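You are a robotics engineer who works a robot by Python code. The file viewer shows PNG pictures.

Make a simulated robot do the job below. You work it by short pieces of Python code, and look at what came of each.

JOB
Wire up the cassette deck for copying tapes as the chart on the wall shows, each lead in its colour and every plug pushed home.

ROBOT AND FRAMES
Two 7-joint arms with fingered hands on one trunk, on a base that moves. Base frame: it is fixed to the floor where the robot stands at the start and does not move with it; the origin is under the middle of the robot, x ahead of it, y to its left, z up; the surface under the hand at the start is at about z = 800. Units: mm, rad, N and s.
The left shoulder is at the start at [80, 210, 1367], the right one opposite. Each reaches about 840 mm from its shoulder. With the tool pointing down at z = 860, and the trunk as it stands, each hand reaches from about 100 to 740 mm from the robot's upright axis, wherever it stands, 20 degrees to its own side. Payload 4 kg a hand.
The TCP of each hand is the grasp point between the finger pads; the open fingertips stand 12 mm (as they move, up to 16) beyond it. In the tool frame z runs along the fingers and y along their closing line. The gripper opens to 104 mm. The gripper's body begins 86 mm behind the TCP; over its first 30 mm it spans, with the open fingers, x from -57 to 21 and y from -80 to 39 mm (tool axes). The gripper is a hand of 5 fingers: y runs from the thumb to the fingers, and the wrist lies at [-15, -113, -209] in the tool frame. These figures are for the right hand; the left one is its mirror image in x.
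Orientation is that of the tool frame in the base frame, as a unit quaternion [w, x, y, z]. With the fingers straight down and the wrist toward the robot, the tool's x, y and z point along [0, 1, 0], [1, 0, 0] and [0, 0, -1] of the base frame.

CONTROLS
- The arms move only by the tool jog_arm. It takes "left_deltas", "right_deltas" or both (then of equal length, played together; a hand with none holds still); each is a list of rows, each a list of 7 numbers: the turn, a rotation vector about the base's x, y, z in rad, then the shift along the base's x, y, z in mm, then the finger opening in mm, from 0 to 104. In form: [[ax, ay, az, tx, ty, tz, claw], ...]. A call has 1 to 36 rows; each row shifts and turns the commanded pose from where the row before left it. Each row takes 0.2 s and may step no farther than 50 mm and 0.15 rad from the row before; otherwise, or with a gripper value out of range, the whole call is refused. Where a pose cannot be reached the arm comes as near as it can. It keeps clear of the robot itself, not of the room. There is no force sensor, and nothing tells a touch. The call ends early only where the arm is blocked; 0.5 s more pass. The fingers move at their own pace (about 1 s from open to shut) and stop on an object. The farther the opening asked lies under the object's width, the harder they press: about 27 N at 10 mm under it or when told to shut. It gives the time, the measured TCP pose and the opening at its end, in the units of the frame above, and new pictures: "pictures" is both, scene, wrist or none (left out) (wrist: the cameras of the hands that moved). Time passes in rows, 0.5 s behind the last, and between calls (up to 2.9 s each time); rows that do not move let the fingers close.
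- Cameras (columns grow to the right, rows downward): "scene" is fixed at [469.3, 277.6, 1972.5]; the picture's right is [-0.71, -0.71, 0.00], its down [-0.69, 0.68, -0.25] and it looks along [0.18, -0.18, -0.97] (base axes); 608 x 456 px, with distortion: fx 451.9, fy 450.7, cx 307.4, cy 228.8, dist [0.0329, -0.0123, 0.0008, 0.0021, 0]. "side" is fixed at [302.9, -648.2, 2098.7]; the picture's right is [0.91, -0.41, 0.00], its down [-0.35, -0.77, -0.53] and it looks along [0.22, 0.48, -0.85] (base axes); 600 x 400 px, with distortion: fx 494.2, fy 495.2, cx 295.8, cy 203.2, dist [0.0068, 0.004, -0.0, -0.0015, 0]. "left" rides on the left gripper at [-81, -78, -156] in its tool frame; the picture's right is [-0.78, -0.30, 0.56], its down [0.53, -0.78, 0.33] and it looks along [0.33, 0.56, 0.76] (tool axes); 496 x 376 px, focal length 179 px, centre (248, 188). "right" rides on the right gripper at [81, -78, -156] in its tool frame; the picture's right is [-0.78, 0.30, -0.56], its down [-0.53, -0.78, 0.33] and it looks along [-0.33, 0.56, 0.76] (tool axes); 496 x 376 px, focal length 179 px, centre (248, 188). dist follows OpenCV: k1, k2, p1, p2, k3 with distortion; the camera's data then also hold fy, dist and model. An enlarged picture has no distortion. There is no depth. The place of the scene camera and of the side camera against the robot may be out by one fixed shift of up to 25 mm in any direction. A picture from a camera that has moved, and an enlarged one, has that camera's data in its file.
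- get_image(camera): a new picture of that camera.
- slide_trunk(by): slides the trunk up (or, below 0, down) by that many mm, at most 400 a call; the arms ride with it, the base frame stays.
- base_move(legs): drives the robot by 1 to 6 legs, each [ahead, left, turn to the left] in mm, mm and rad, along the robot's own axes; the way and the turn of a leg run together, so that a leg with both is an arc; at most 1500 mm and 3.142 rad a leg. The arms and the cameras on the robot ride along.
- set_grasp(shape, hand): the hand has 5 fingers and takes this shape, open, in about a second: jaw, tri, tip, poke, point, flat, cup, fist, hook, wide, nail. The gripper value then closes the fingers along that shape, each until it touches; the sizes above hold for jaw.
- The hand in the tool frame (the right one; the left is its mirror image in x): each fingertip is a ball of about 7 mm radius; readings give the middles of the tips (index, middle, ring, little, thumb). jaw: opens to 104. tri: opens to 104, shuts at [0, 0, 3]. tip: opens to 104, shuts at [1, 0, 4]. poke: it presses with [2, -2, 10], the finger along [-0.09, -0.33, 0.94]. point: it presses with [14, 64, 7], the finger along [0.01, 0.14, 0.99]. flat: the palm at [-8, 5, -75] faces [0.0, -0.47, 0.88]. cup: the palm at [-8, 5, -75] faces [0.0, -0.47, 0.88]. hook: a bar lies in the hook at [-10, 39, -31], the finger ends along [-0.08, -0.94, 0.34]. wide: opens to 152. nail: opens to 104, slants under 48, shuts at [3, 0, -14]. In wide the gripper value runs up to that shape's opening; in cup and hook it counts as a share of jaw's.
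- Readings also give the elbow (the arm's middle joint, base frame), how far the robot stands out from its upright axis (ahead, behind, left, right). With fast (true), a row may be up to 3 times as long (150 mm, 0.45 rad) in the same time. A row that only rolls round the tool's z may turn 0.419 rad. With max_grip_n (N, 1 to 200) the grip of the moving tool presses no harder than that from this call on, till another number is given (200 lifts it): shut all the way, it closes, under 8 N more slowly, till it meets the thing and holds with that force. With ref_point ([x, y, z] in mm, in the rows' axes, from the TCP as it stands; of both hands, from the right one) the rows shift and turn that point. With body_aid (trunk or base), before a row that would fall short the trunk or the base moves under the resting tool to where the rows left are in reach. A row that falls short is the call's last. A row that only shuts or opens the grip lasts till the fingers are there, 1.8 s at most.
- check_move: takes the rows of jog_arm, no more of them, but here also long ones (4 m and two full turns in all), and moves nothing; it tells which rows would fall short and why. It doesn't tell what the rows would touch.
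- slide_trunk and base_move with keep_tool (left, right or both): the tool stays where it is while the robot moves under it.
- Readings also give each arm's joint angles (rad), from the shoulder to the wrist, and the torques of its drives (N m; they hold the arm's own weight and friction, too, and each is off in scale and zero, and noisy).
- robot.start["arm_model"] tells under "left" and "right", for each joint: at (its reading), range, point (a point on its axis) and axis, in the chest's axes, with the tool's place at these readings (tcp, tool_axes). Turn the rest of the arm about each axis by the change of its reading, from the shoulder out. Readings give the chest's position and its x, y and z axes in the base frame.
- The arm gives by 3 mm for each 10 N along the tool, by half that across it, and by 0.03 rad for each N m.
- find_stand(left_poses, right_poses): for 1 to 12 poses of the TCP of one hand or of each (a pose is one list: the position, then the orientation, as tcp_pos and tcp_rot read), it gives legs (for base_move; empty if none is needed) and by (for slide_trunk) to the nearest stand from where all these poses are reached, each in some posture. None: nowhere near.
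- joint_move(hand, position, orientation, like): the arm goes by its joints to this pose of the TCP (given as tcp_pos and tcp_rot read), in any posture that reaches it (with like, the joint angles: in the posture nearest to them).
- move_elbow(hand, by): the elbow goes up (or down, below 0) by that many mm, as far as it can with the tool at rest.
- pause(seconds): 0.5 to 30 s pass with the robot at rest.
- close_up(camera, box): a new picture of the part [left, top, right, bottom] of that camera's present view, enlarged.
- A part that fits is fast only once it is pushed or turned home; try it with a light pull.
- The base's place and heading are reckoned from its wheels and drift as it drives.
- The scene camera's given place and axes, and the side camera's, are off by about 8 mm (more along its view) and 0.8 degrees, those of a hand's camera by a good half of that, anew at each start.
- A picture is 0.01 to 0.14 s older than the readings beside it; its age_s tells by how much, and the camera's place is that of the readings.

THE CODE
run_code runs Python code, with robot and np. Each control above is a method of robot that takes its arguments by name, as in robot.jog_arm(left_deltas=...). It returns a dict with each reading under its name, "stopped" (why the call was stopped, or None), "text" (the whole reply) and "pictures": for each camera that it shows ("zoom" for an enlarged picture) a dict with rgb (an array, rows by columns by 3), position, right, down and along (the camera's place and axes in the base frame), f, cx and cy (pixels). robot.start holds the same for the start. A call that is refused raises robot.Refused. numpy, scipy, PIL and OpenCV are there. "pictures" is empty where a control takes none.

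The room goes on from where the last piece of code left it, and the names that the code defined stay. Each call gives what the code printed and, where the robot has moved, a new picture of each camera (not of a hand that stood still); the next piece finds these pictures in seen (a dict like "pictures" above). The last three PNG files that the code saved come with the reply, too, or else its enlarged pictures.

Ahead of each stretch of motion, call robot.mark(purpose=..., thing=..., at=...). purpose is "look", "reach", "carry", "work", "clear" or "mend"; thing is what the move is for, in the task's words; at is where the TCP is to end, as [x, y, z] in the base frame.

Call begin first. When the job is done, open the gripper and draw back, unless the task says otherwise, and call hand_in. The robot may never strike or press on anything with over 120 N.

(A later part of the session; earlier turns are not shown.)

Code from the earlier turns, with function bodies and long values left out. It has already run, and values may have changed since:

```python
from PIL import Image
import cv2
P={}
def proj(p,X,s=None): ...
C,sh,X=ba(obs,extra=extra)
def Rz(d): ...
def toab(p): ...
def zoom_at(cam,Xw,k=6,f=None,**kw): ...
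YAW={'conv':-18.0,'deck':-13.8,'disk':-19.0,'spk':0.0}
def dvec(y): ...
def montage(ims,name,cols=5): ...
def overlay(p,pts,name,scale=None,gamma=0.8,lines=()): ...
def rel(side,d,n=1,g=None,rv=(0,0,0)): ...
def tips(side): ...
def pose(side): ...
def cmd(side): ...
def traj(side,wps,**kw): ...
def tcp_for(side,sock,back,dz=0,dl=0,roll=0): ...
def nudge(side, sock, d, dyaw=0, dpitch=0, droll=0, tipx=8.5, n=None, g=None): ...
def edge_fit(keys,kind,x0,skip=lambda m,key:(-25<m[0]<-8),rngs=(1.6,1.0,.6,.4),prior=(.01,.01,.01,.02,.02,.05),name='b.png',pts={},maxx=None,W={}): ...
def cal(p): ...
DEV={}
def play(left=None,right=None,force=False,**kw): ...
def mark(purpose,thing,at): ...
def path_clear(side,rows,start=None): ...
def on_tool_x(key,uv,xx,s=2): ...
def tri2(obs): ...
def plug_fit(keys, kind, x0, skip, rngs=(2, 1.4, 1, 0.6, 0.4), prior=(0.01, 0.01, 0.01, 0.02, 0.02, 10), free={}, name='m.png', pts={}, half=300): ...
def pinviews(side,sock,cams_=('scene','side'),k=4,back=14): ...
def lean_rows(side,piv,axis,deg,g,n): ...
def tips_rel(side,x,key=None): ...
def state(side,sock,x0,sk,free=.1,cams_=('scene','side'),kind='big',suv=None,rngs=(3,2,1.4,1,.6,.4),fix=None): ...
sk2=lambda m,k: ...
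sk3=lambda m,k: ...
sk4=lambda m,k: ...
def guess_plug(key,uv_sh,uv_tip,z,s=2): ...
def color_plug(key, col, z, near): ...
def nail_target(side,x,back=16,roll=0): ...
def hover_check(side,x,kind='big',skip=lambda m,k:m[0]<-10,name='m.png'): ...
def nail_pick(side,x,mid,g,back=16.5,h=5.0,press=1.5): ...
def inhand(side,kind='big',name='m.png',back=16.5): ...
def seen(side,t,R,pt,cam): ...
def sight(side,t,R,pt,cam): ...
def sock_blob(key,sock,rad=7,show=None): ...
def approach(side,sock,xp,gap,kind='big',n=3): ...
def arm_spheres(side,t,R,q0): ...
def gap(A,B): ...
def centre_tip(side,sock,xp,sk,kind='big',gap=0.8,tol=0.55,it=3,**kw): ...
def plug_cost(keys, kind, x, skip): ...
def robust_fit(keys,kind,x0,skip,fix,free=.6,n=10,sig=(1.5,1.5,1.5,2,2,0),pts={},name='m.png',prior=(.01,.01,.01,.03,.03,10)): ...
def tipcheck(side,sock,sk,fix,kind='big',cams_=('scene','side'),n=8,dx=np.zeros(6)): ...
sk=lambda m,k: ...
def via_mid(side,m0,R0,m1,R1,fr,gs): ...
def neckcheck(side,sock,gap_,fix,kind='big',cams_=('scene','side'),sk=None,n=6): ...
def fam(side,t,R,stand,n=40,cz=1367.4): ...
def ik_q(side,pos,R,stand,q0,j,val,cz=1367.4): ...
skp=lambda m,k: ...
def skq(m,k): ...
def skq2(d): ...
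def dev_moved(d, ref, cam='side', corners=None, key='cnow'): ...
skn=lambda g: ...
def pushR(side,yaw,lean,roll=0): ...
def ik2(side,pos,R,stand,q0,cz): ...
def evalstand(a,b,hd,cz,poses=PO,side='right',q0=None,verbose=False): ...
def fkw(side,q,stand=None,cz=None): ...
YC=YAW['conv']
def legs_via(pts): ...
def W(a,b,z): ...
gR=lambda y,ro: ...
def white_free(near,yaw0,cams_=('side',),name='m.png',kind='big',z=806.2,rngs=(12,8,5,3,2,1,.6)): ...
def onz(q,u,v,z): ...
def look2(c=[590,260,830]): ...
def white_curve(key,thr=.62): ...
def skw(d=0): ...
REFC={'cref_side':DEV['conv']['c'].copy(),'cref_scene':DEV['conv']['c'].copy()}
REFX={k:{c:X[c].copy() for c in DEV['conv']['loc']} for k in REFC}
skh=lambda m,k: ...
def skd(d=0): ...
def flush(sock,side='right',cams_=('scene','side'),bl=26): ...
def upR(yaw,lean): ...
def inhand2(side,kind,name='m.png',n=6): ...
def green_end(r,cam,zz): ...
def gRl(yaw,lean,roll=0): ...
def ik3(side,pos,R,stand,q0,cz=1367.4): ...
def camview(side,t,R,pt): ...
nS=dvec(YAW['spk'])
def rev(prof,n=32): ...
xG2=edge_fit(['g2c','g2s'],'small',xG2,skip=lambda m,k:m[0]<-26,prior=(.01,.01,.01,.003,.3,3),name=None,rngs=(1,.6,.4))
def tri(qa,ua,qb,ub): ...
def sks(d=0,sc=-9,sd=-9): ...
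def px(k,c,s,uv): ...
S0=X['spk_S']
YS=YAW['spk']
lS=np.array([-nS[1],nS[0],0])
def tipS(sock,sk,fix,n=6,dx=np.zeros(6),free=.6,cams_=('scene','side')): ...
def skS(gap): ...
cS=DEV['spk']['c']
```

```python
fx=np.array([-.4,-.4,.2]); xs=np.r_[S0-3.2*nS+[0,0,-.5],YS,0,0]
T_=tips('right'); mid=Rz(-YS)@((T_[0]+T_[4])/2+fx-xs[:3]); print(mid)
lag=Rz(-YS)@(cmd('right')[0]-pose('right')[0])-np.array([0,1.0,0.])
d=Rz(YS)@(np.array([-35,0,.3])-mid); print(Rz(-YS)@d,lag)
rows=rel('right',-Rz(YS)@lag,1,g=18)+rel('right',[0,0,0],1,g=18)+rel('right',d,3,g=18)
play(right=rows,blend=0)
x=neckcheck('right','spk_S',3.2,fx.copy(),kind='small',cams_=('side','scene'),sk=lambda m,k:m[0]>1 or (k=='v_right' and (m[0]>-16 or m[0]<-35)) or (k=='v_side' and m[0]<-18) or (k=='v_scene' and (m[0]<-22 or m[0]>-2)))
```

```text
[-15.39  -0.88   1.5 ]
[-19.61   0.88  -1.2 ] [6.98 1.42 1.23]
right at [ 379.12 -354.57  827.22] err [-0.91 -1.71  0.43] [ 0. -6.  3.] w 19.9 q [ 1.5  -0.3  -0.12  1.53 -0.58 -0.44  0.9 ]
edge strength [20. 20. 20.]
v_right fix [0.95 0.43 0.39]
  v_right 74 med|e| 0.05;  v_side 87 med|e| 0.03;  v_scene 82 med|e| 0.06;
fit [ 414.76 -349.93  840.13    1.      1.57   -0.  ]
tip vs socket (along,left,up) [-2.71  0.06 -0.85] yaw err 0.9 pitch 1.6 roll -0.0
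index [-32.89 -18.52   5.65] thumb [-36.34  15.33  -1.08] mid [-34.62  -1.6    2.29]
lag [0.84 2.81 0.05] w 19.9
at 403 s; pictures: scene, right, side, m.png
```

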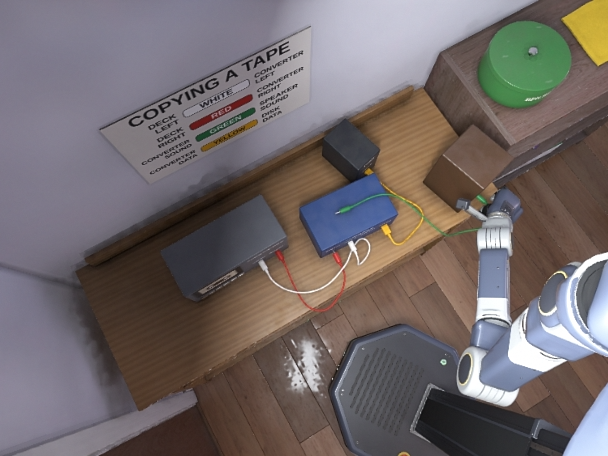

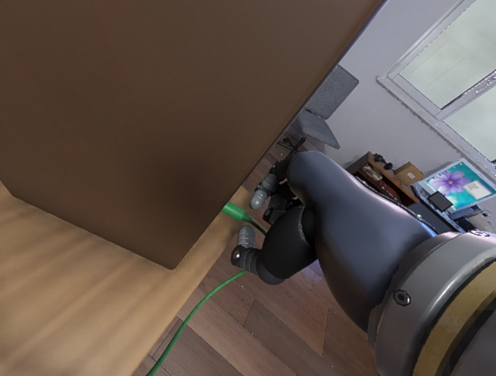

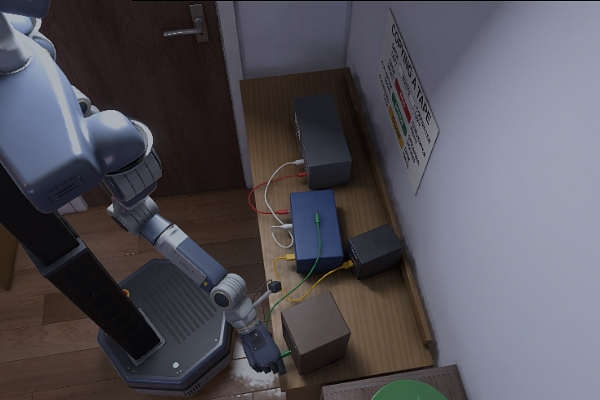

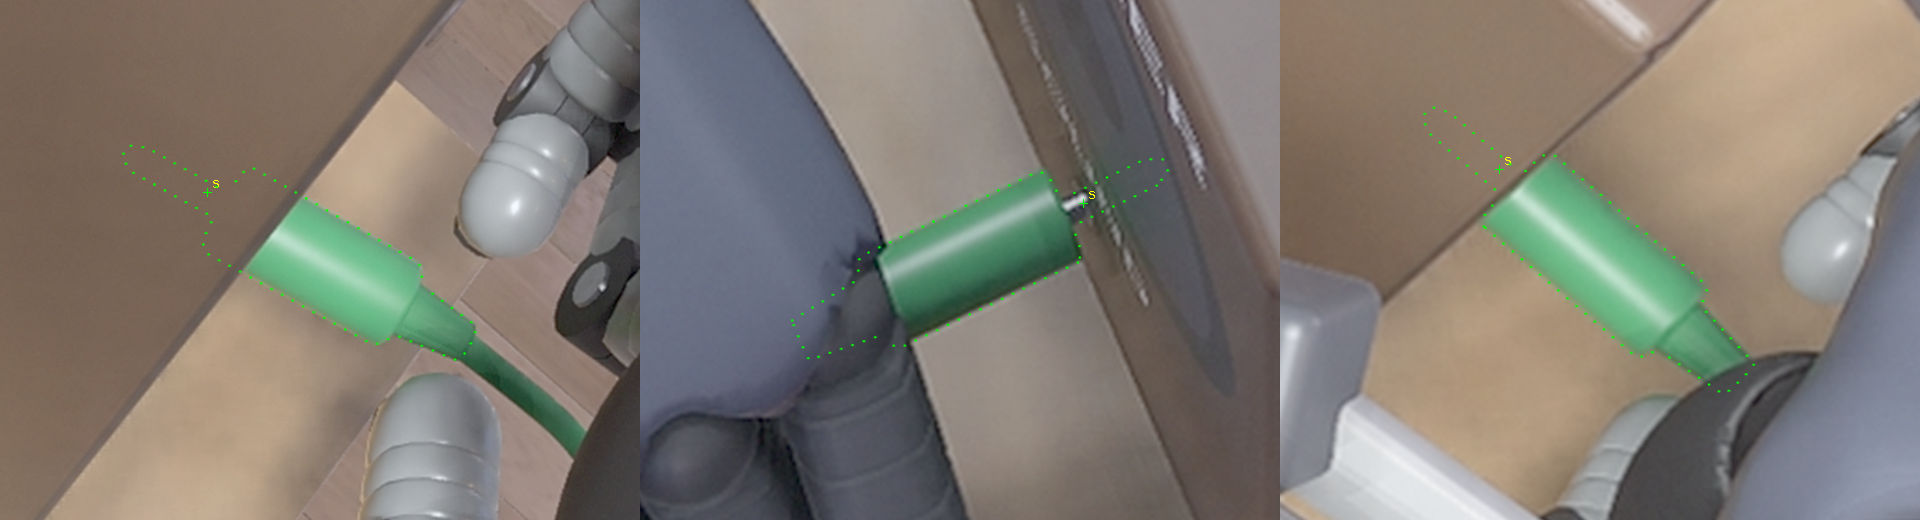

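```python
play(right=rel('right',1.0*lS+[0,0,-1.6],1,g=0),max_grip_n=14,blend=0)
play(right=rel('right',11.5*nS,4,g=0),blend=0)
dev_moved('spk','sref_side','side',['spk_tFR','spk_tBL','spk_tBR']);
flush('spk_S')
```

```text
right at [ 379.45 -352.92  826.33] err [-0.58 -1.05  1.13] [ 1. -5.  3.] w 7.0 q [ 1.51 -0.3  -0.13  1.52 -0.6  -0.43  0.92]
right at [ 384.53 -353.73  825.2 ] err [-6.98 -1.94  0.01] [ 4. -5. -5.] w 0.9 q [ 1.52 -0.29 -0.16  1.51 -0.64 -0.46  0.96]
moved {'spk_tFR': (array([0., 0.]), 1.0), 'spk_tBL': (array([0., 0.]), 0.99), 'spk_tBR': (array([0., 0.]), 1.0)}
lag [7.11 2.   1.38]
at 405 s; pictures: scene, right, side, m.png
```

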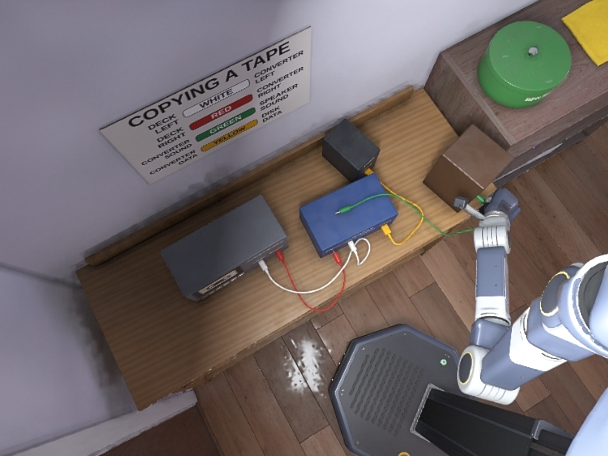

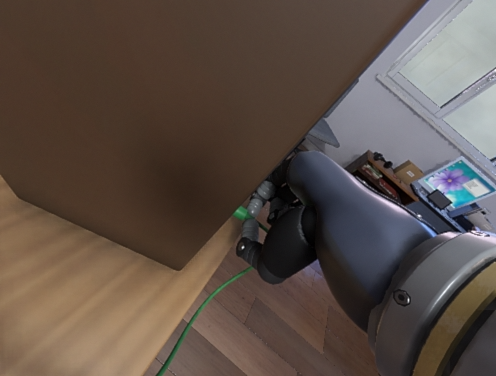

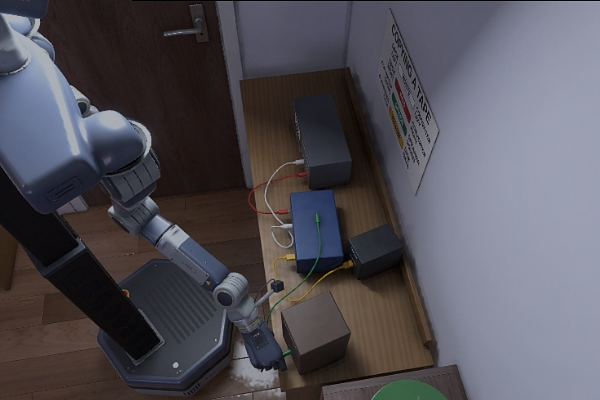

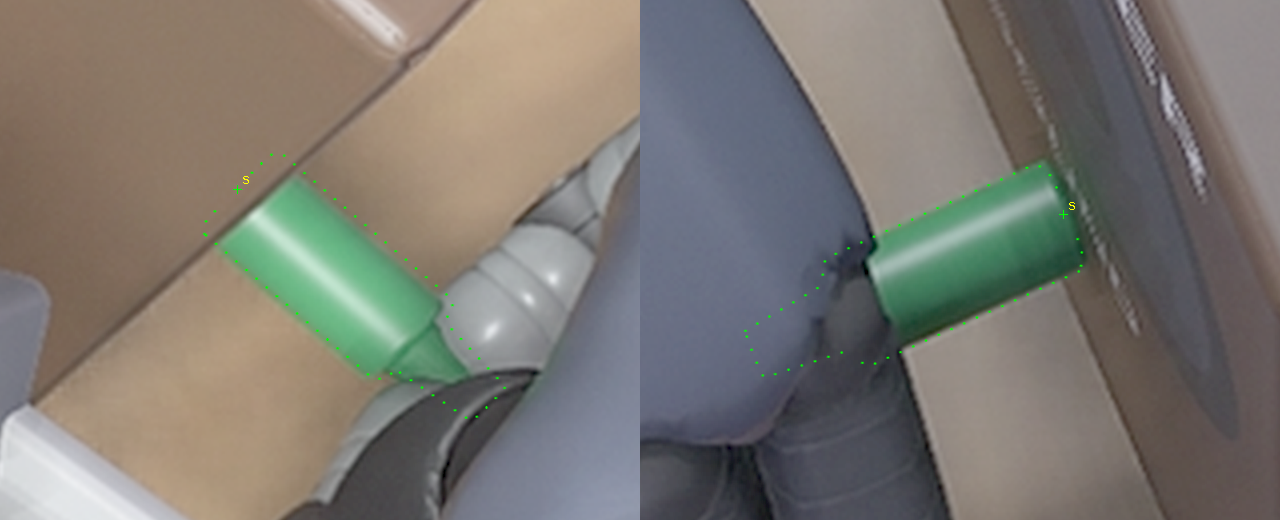

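```python
play(right=rel('right',1.5*nS,1,g=0)+rel('right',[0,0,0],1,g=0)+rel('right',-12*nS,3,g=0),blend=0)
dev_moved('spk','sref_side','side',['spk_tFR','spk_tBL','spk_tBR']);
flush('spk_S'); A=np.array(Image.open('m.png'))
zoom_at('scene',xG2[:3],k=6,key='g2c'); zoom_at('side',xG2[:3],k=6,key='g2s')
o=color_plug('g2c','green',896,xG2[:3]); yw=o[0][1]%180
xG2=edge_fit(['g2c','g2s'],'small',np.r_[o[0][0]+14*dvec(yw),yw,0,0],skip=lambda m,k:m[0]<-26,prior=(.01,.01,.01,.003,.3,3),name='m.png',rngs=(5,3,2,1,.6)); print(toab(xG2[:3]))
montage([A,np.array(Image.open('m.png'))],'m.png',1)
```

```text
right at [ 382.47 -353.95  825.83] err [ 1.45 -2.07  0.63] [ 1. -6.  3.] w 0.7 q [ 1.5  -0.3  -0.13  1.52 -0.6  -0.44  0.92]
moved {'spk_tFR': (array([0., 0.]), 1.0), 'spk_tBL': (array([0., 0.]), 0.99), 'spk_tBR': (array([0., 0.]), 1.0)}
lag [-1.26  2.94 -0.16]
  g2c 127 med|e| 0.07;  g2s 114 med|e| 0.11;
fit [635.03 -43.61 898.1   67.54   0.9   -0.  ]
[625.72 116.78]
at 406 s; pictures: scene, side, m.png
```

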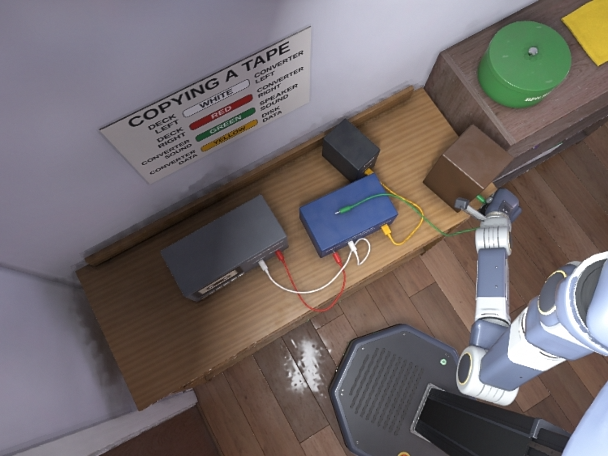

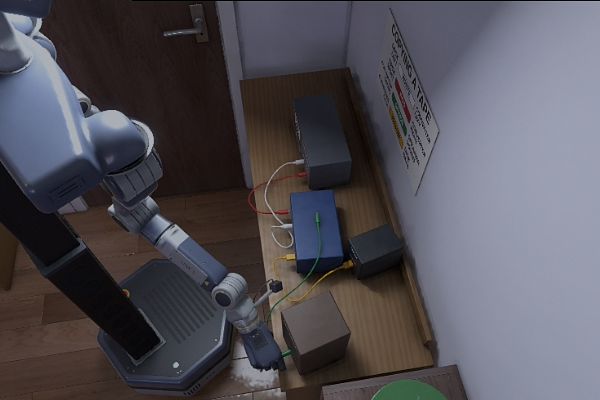

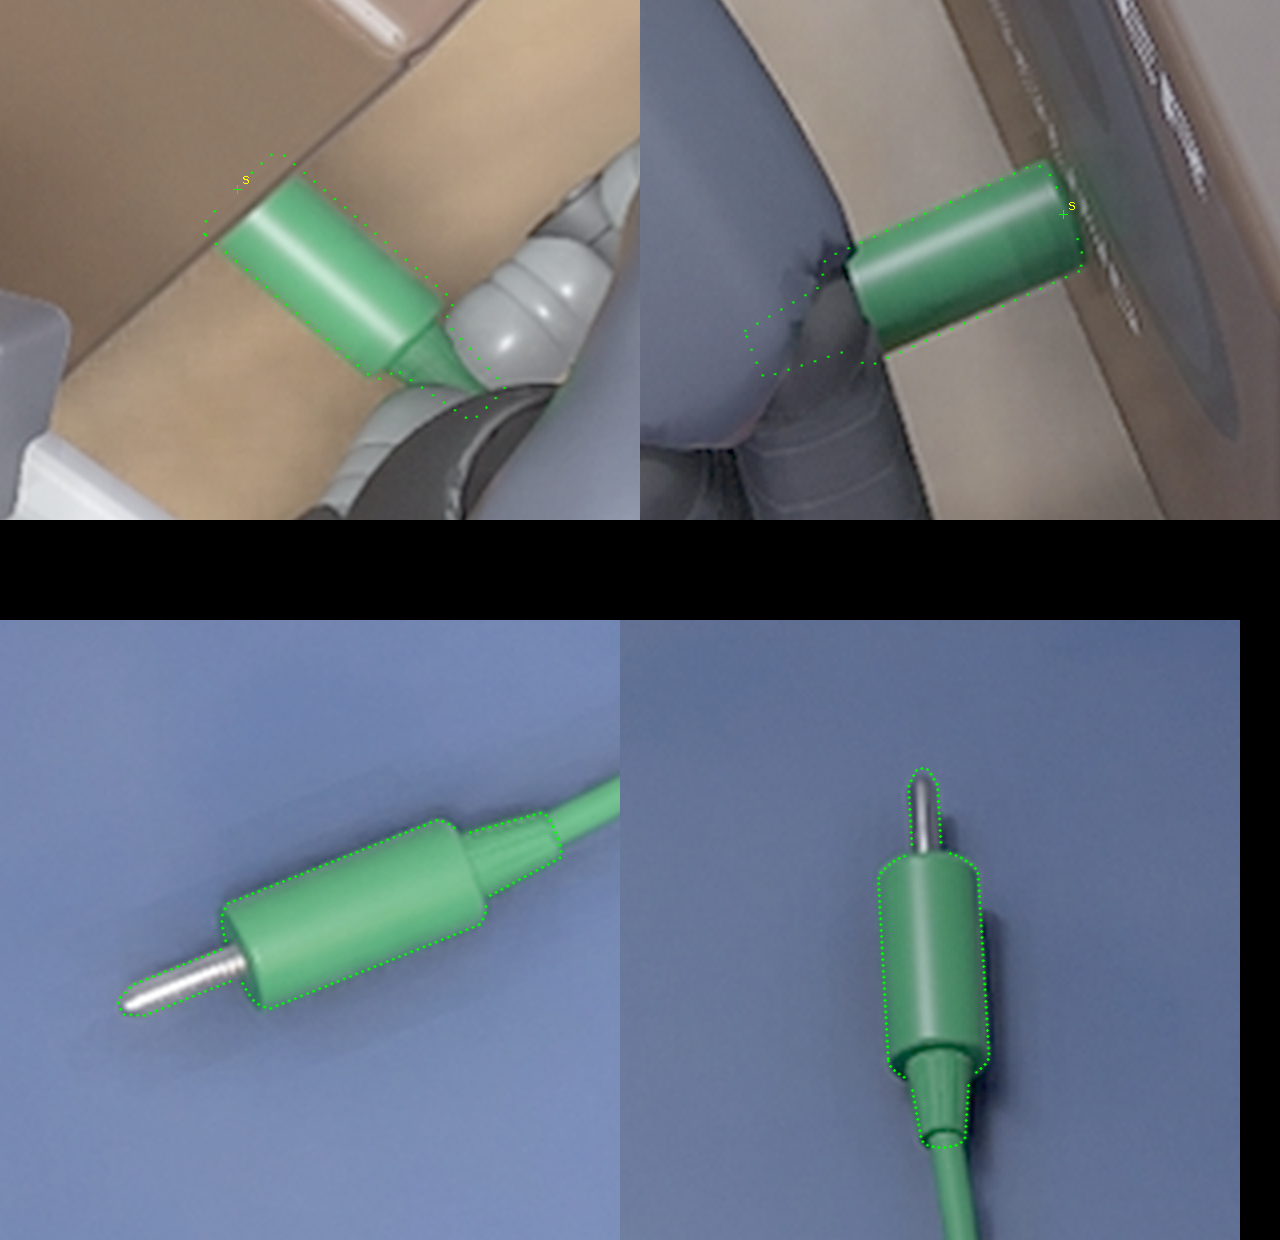

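```python
xg=xG2.copy(); xg[4]=0
tg,Rg=nail_target('right',xg,back=17)
mark('clear','green plug at speaker SOUND',cmd('right')[0]+[-25,10,60])
play(right=rel('right',1.2*nS,1,g=21)+rel('right',[0,0,0],1,g=21),blend=0)
mark('reach','green plug for converter SOUND',tg)
t0,R0=cmd('right')
wps=[(t0-14*nS+9*lS+[0,0,48],R0,21),(W(415,-130,925),gRl(14,6,-6),21),(W(540,30,965),gRl(50,0,0),22),(tg+[-4,-6,62],Rg,22),(tg+[0,0,21],Rg,22)]
rows=traj('right',wps,v=38,w=.125); path_clear('right',rows); print(len(rows)); r=play(right=rows)
key='v_right'; zoom_at('right',xg[:3]-10*dvec(xg[3])+[0,0,8],k=4,scale=2,key=key)
o=color_plug(key,'green',xg[2],xg[:3]-13*dvec(xg[3])); print(o[:1],xg[:3]-14*dvec(xg[3]))
x0=xg.copy(); x0[:2]=(o[0][0]+12*dvec(xg[3]))[:2]
xx,mid=hover_check('right',x0,kind='small')
```

```text
right at [ 381.34 -352.86  827.  ] err [-0.89 -1.    1.81] [ 1. -5.  1.] w 22.8 q [ 1.51 -0.3  -0.13  1.52 -0.6  -0.44  0.93]
clearance {'spk': 30, 'conv': 27, 'disk': 62} q [ 0.58  0.06 -0.36  1.63 -0.29 -1.12  0.53]
16
right at [627.04 -62.48 912.44] err [-0.81 -0.75  1.04] [3. 2. 4.] w 21.5 q [ 1.11  0.07 -0.91  1.65 -0.26 -1.13  0.56]
[(array([629.8 , -55.96, 898.1 ]), np.float64(-108.92331049695805))] [629.68 -56.54 898.1 ]
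  v_right 53 med|e| 0.08;
fit [634.49 -43.44 898.1   71.74  -0.    -0.  ]
index [-20.56 -17.63  27.31] thumb [-17.37  19.14  28.05] mid [-18.97   0.76  27.68]
at 412 s; pictures: scene, right, side, m.png
```

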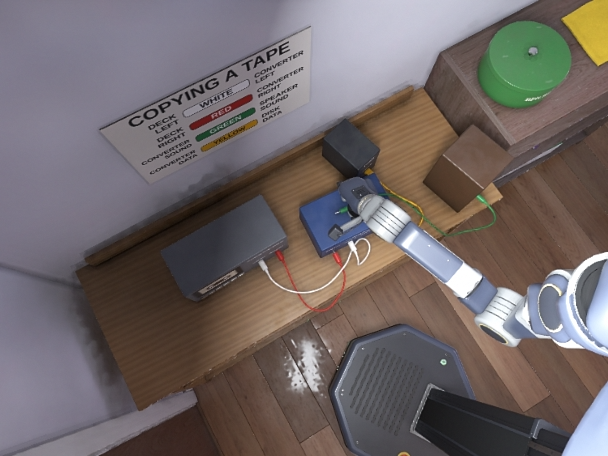

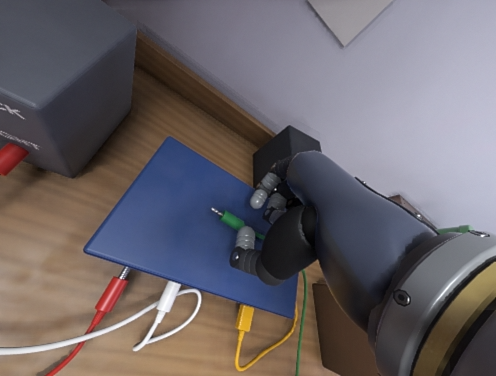

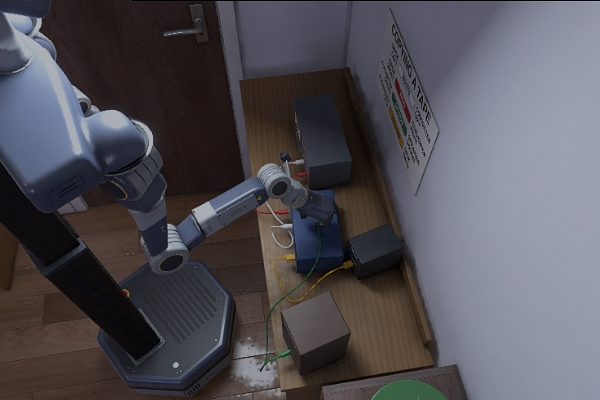

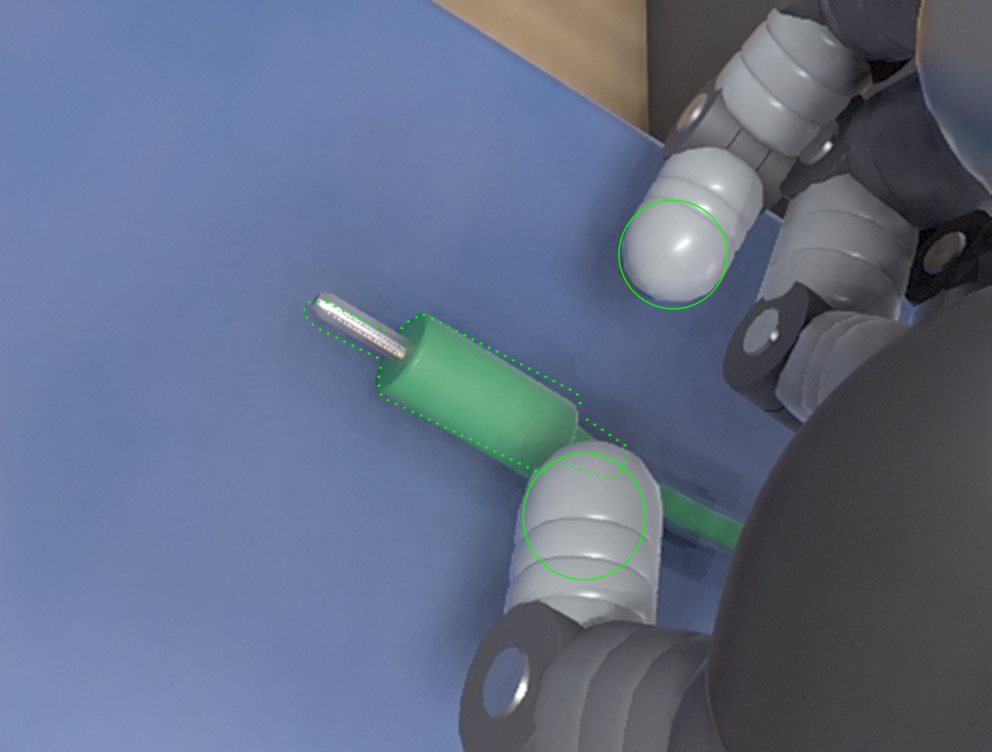

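```python
x0=np.r_[634.6,-43.7,898.1,67.5,0,0]
xx=edge_fit(['v_right'],'small',x0,skip=lambda m,k:m[0]<-16,prior=(.01,.01,3,.1,3,3),name=None,rngs=(1.2,.8,.6,.4)); T_=tips('right')
mid=Rz(-xx[3])@((T_[0]+T_[4])/2-xx[:3]); print(mid)
e=nail_pick('right',xx,mid,21,back=17.5,h=4.4,press=1.5)
xx2,m2=hover_check('right',xx,kind='small',skip=lambda m,k:m[0]<-12)
```

```text
v_right 89 med|e| 0.07;
fit [634.97 -43.66 898.09  67.06   0.     0.  ]
[-18.95  -0.27  27.7 ]
right at [627.49 -61.17 886.06] err [-0.15 -0.76 -0.86] [2. 2. 1.] w 21.5 q [ 1.1   0.06 -0.9   1.57 -0.29 -1.04  0.58]
stands above its aim by -1.8
  v_right 66 med|e| 0.08;
fit [635.98 -43.22 898.08  62.96   0.     0.  ]
index [-16.55 -19.44   0.98] thumb [-18.98  17.39   1.7 ] mid [-17.77  -1.03   1.34]
at 413 s; pictures: scene, right, side, m.png
```

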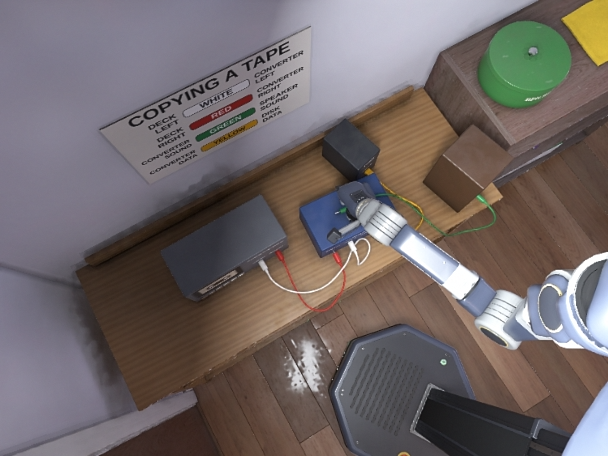

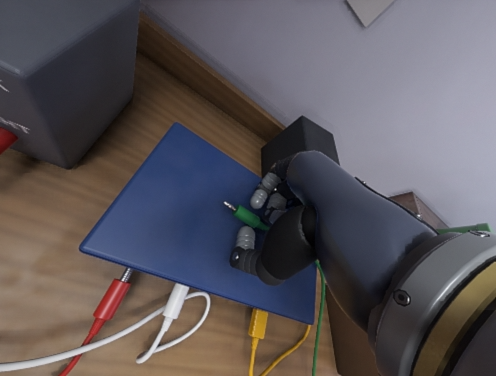

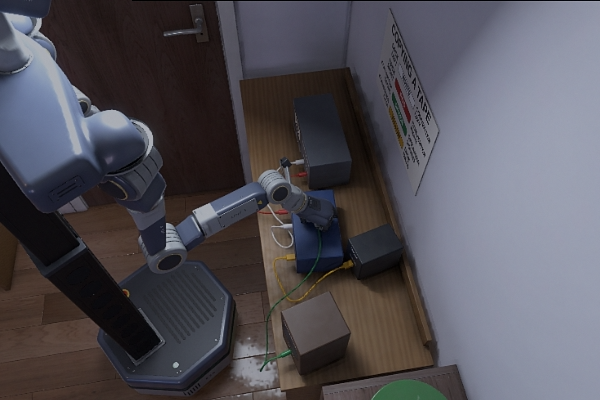

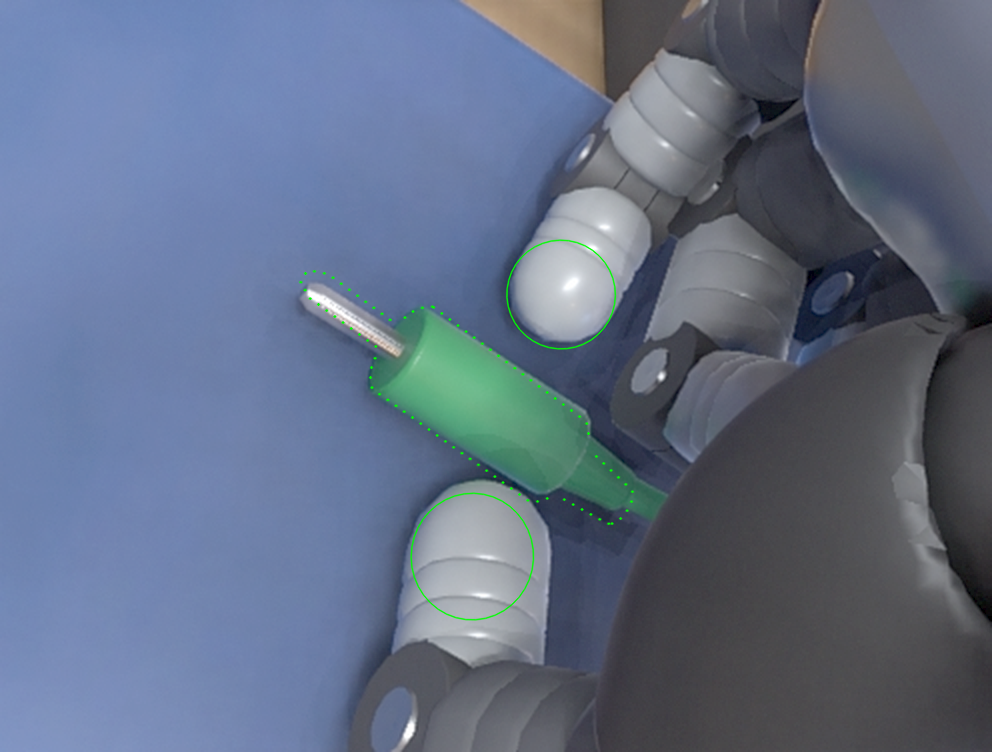

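```python
play(right=rel('right',[0,0,0],1,g=0),max_grip_n=5,blend=0)
mark('carry','green plug to converter SOUND',X['conv_S']-20*dvec(YC))
play(right=rel('right',[0,0,24],3,g=0),blend=0.3)
xi=inhand('right','small')
zoom_at('side',W(540,-60,850),k=2.8,key='a1'); zoom_at('scene',W(540,-60,850),k=2.6,key='a2'); montage([np.array(Image.open('m.png'))]+[overlay(P[k],{},None,scale=1.2,gamma=.55) for k in('a1','a2')],'m.png',3)
```

```text
right at [627.37 -61.15 886.31] err [-0.27 -0.75 -0.61] [3. 1. 1.] w 5.8 q [ 1.1   0.06 -0.9   1.57 -0.29 -1.04  0.58]
right at [627.62 -61.42 911.34] err [-0.02 -1.01  0.42] [2. 2. 3.] w 5.7 q [ 1.09  0.08 -0.89  1.64 -0.27 -1.13  0.56]
  v_right 79 med|e| 0.04;
fit [633.54 -43.19 920.73  65.63  -3.42   0.  ]
index [-16.18 -11.44   2.15] thumb [-17.2   11.04   3.68] mid [-16.69  -0.2    2.91]
in hand [ 19.53  -1.63 -10.04] w 5.7
at 416 s; pictures: scene, right, side
```

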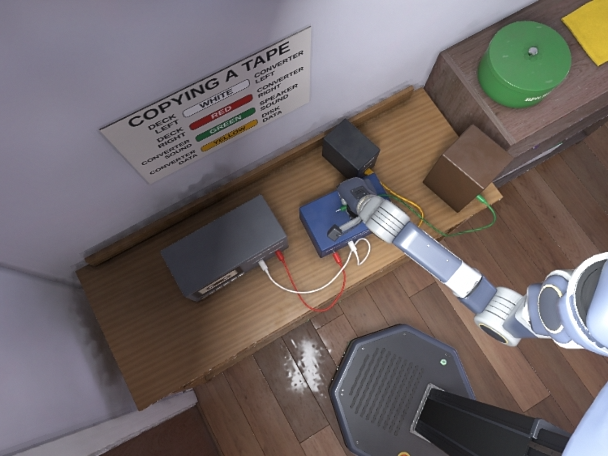

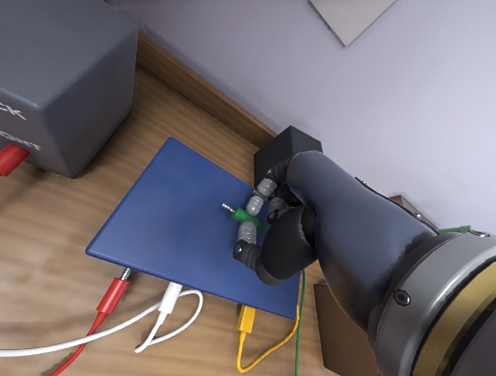

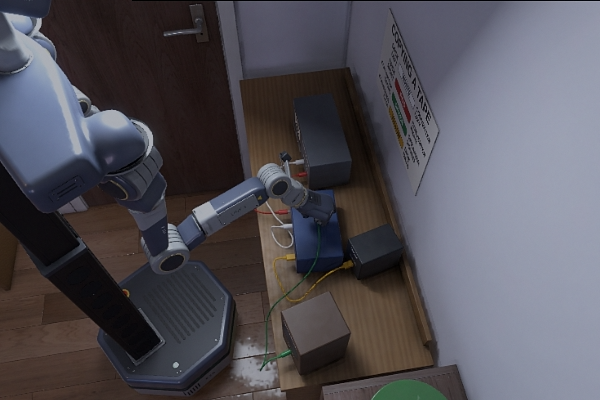

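```python
n_=dvec(YC); l_=np.array([-n_[1],n_[0],0])
for ro in(-8,-3,2,7):
    t1,R1=tcp_for('right','conv_S',16,roll=ro); print(ro,[[round(sight('right',t1,R1,X['conv_S']-b*n_,c)) for b in(0,8,16)] for c in('scene','side')])
t1,R1=tcp_for('right','conv_S',21,roll=2); print(toab(t1))
wps=[(W(595,125,990),gR(58,0),0),(W(495,135,975),gR(20,0),0),(W(455,100,895),gR(-12,2),0),(t1-16*n_+[0,0,14],R1,0),(t1,R1,0)]
rows=traj('right',wps,v=28,w=.11); path_clear('right',rows); r=play(right=rows,blend=0,max_grip_n=6)
pinviews('right','conv_S',back=12)
zoom_at('side',W(520,-40,850),k=2.8,key='a1'); zoom_at('scene',W(520,-40,850),k=2.6,key='a2')
montage([overlay(P[k],{'S':X['conv_S']},None,scale=1,gamma=.55) for k in('v_right','v_scene','v_side')]+[overlay(P['a2'],{},None,scale=1,gamma=.6),overlay(P['a1'],{},None,scale=1,gamma=.6)],'m.png',3)
```

```text
-8 [[7, 0, -6], [19, 12, 5]]
-3 [[5, -2, -9], [18, 12, 6]]
2 [[5, -2, -9], [16, 9, 2]]
7 [[0, -6, -12], [15, 8, 0]]
[511.04  76.46]
clearance {'conv': 26} q [-1.1   0.6   1.78  1.32 -1.26 -1.32  1.88]
right at [513.19 -54.61 829.86] err [-0.72 -0.69  0.31] [-6.  1. -2.] w 5.7 q [-1.1   0.26  1.33  1.33 -0.83 -1.61  2.05]
at 421 s; pictures: scene, right, side, m.png
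```

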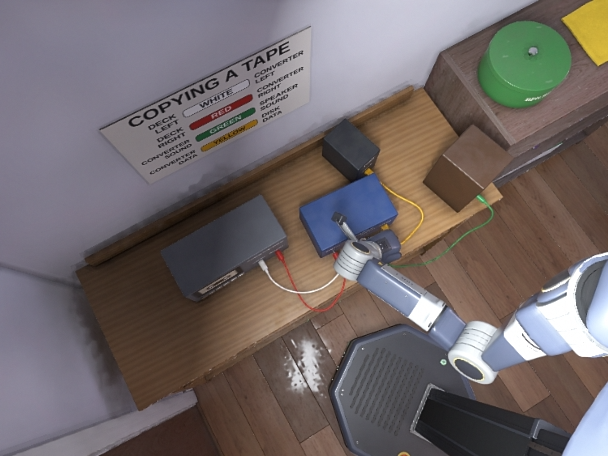

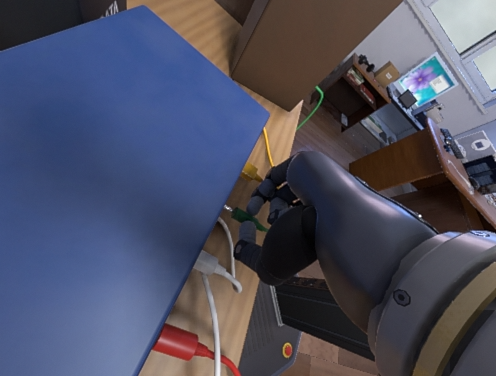

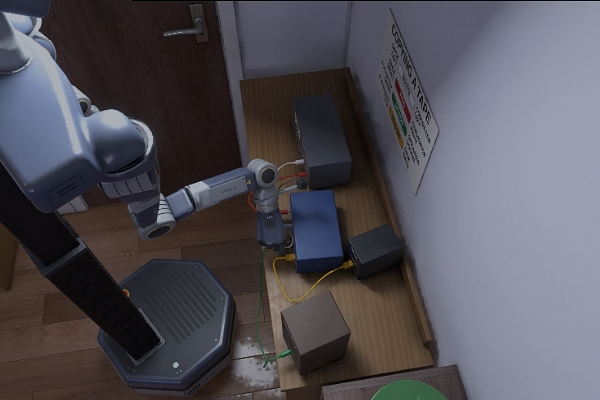

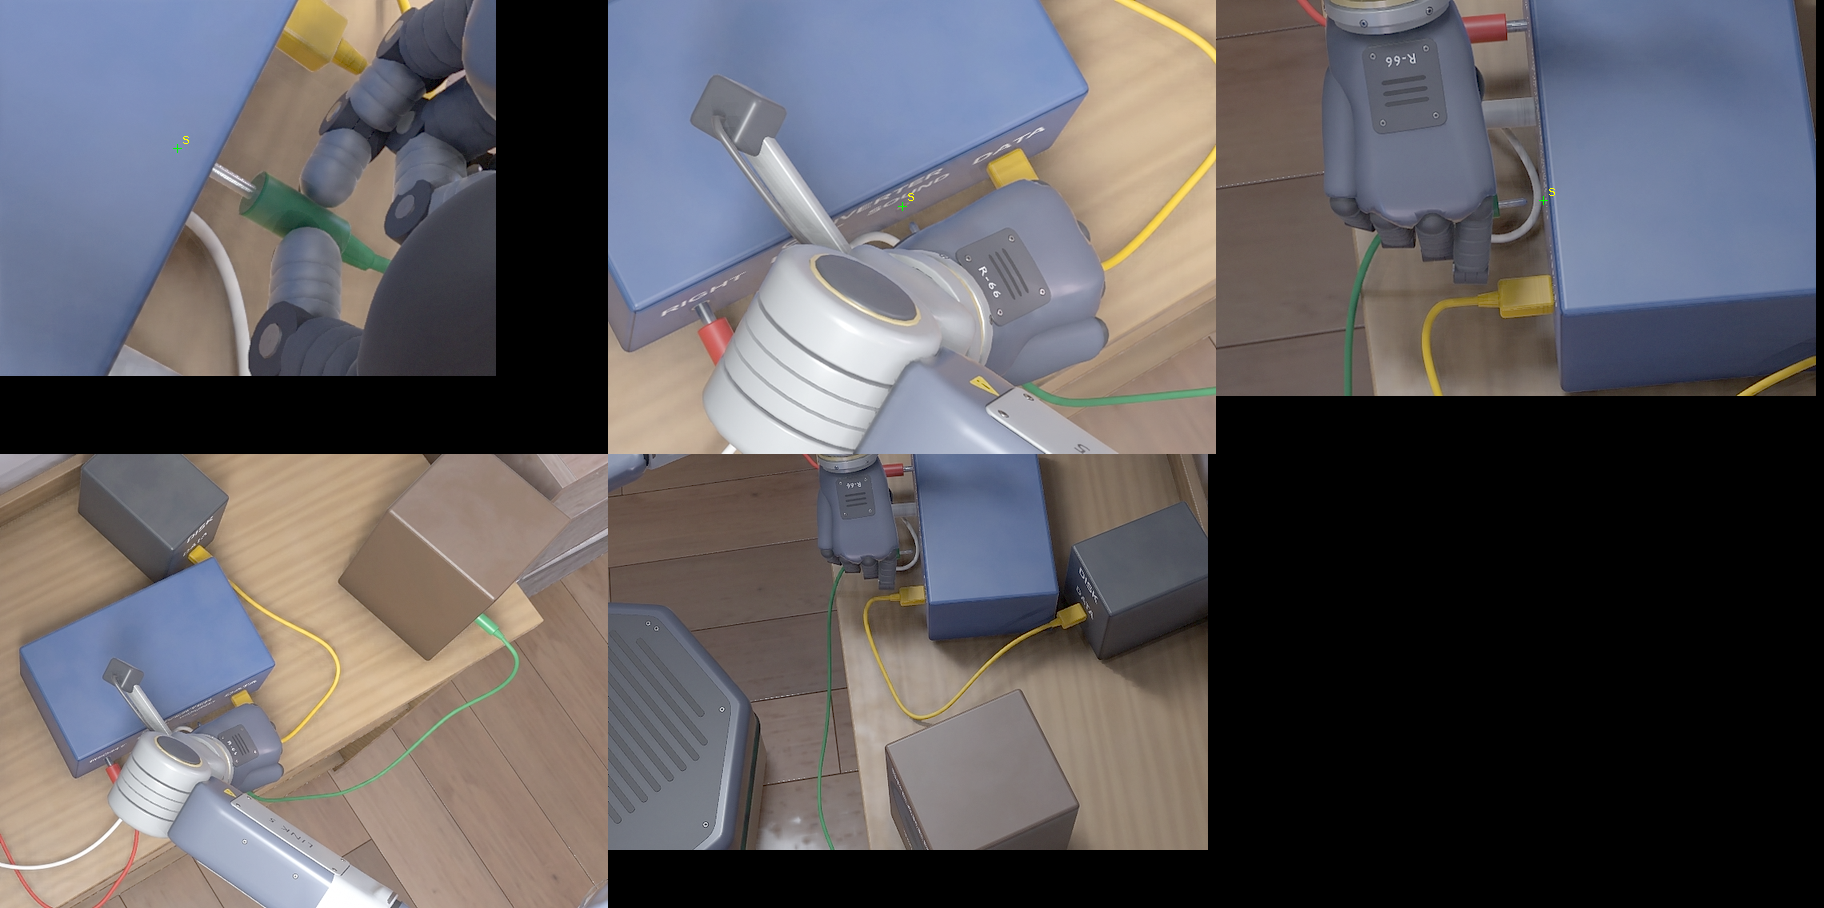

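```python
print(pose('right'))
print(X['conv_S'],X['conv_R'],X['conv_L'],YAW)
```

```text
(array([513.91, -55.28, 829.02]), array([[ 0.95, -0.29,  0.07],
       [-0.29, -0.96,  0.01],
       [ 0.06, -0.03, -1.  ]]))
[552.21 -64.98 840.82] [584.68  29.75 840.82] [568.42 -17.61 840.8 ] {'conv': np.float64(-18.848755082694804), 'deck': np.float64(-13.61876554152471), 'disk': np.float64(-0.9244386400544957), 'spk': np.float64(0.09174699194159094)}
at 421 s; pictures: none, as the robot has not moved
```

```python
def skG(gap,sc=10,sd=-2,hd=11):
    def f(m,k):
        lim=14+gap
        if k=='v_right': return m[0]<-35 or -25<m[0]<-11 or m[0]>min(hd,lim-8)
        if k=='v_scene': return m[0]<sc or m[0]>lim-1
        return m[0]<sd or m[0]>lim-2
    return f
x,e=tipS('conv_S',skG(7.5),np.zeros(3))
```

```text
edge strength [16.13 19.06 16.72]
v_right fix [-1.09  0.77  0.16]
  v_right 120 med|e| 0.07;  v_scene 20 med|e| 0.04;  v_side 79 med|e| 0.04;
fit [531.17 -58.03 840.31 -16.75   1.33   1.67]
tip vs socket (along,left,up) [-8.18  0.29 -0.19] yaw err 2.1 pitch 1.3 roll 1.7
index [-16.29 -11.53   2.34] thumb [-16.41  10.92   4.52] mid [-16.35  -0.31   3.43]
lag [-0.44  1.28  0.53] w 5.7
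at 421 s; pictures: m.png
```

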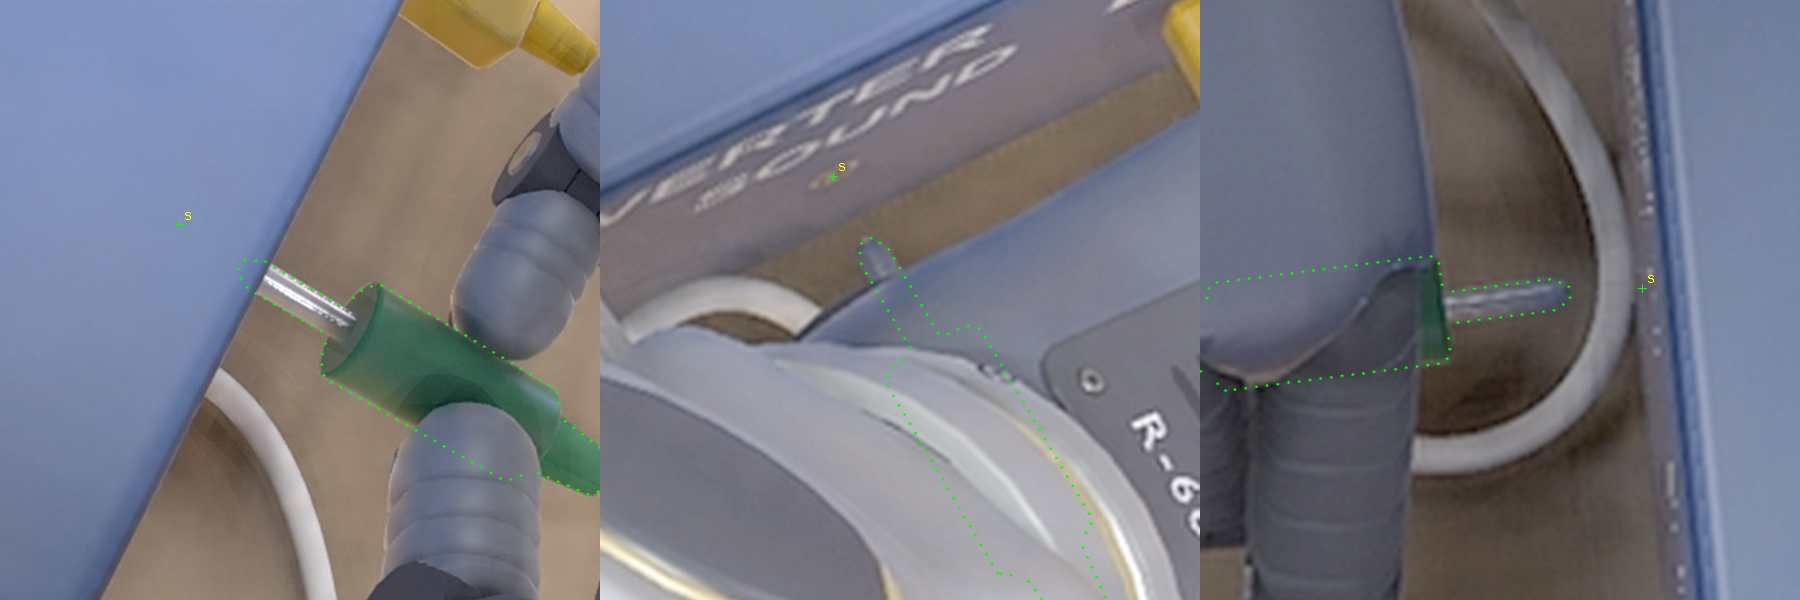

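```python
mark('carry','green plug into converter SOUND',cmd('right')[0]+20*n_)
r=play(right=nudge('right','conv_S',[6.5,-0.29,0.19],dyaw=-2.1,dpitch=-1.0,tipx=14,n=2))
fx=P['v_right']['fix'].copy()
x,e=tipS('conv_S',skG(1.7,sc=9,sd=-1,hd=4),fx)
```

```text
right at [521.64 -55.92 830.14] err [ 1.56 -0.83 -0.17] [-0. -2.  2.] w 5.7 q [-0.99  0.31  1.31  1.29 -0.88 -1.6   2.02]
edge strength [13.91  9.49 16.44]
v_right fix [3.29 1.6  6.59]
  v_right 81 med|e| 0.05;  v_scene 13 med|e| 0.06;  v_side 70 med|e| 0.04;
fit [538.65 -59.51 840.57 -18.95   0.02   2.07]
tip vs socket (along,left,up) [-0.61  0.77 -0.25] yaw err -0.1 pitch 0.0 roll 2.1
index [-10.75  -8.77   8.39] thumb [-10.98  13.66  10.73] mid [-10.87   2.44   9.56]
lag [-2.64 -0.25  0.88] w 5.7
at 422 s; pictures: scene, right, side, m.png
```

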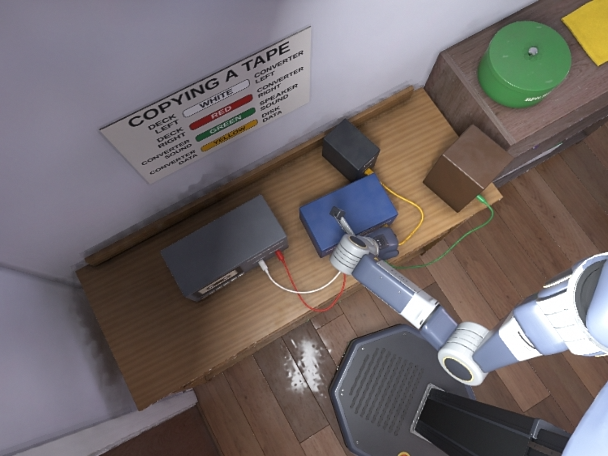

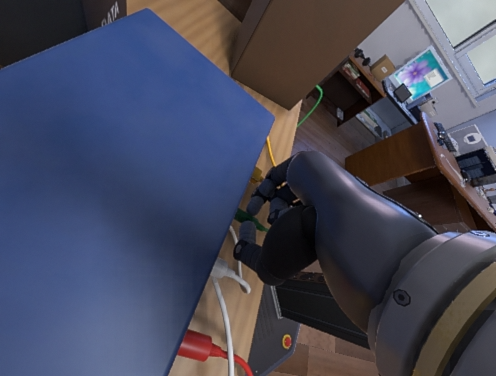

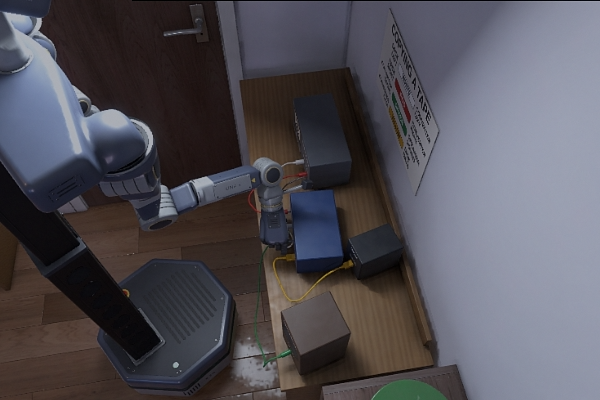

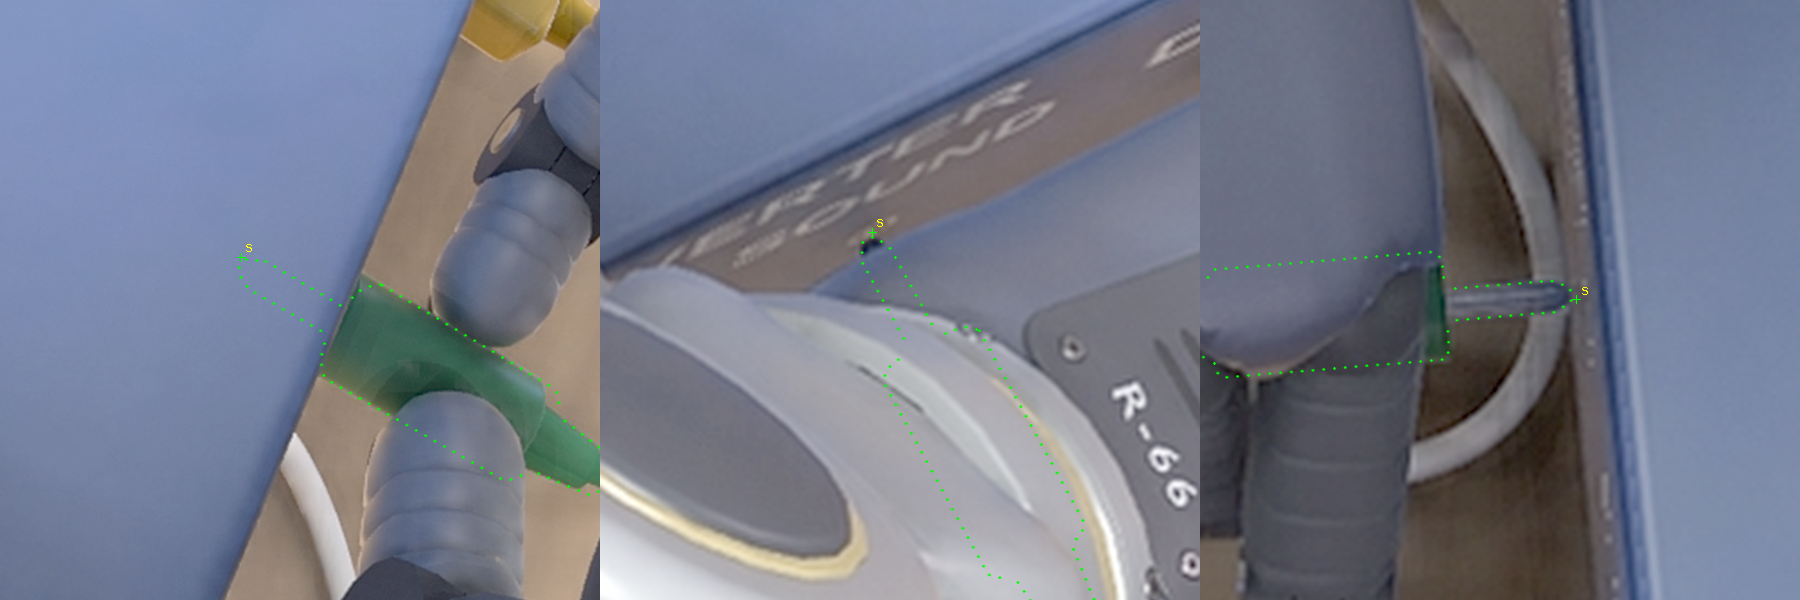

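```python
ims=[]
for cam in ('scene','side'):
    k='v_'+cam; q=cal(P[k]); s=10
    im=overlay(P[k],{},None,scale=s,gamma=.55)
    c=proj(q,X['conv_S'],s)
    im2=im.copy()
    for ax,col in ((n_,(255,0,0)),(l_,(0,255,0)),(np.array([0,0,1.]),(0,128,255))):
        p2=proj(q,X['conv_S']+3*ax,s); cv2.line(im2,tuple(np.round(c).astype(int)),tuple(np.round(p2).astype(int)),col,1,cv2.LINE_AA)
        print(cam,(p2-c)/3)
    ci=c.astype(int)
    ims+= [im[ci[1]-200:ci[1]+200,ci[0]-250:ci[0]+250],im2[ci[1]-200:ci[1]+200,ci[0]-250:ci[0]+250]]
montage(ims,'m.png',2)
```

```text
scene [-10.78 -19.7 ]
scene [-19.98   9.77]
scene [ 3.01 -5.63]
side [20.46 -1.69]
side [ -1.81 -18.18]
side [-0.15 -9.51]
at 422 s; pictures: m.png
```

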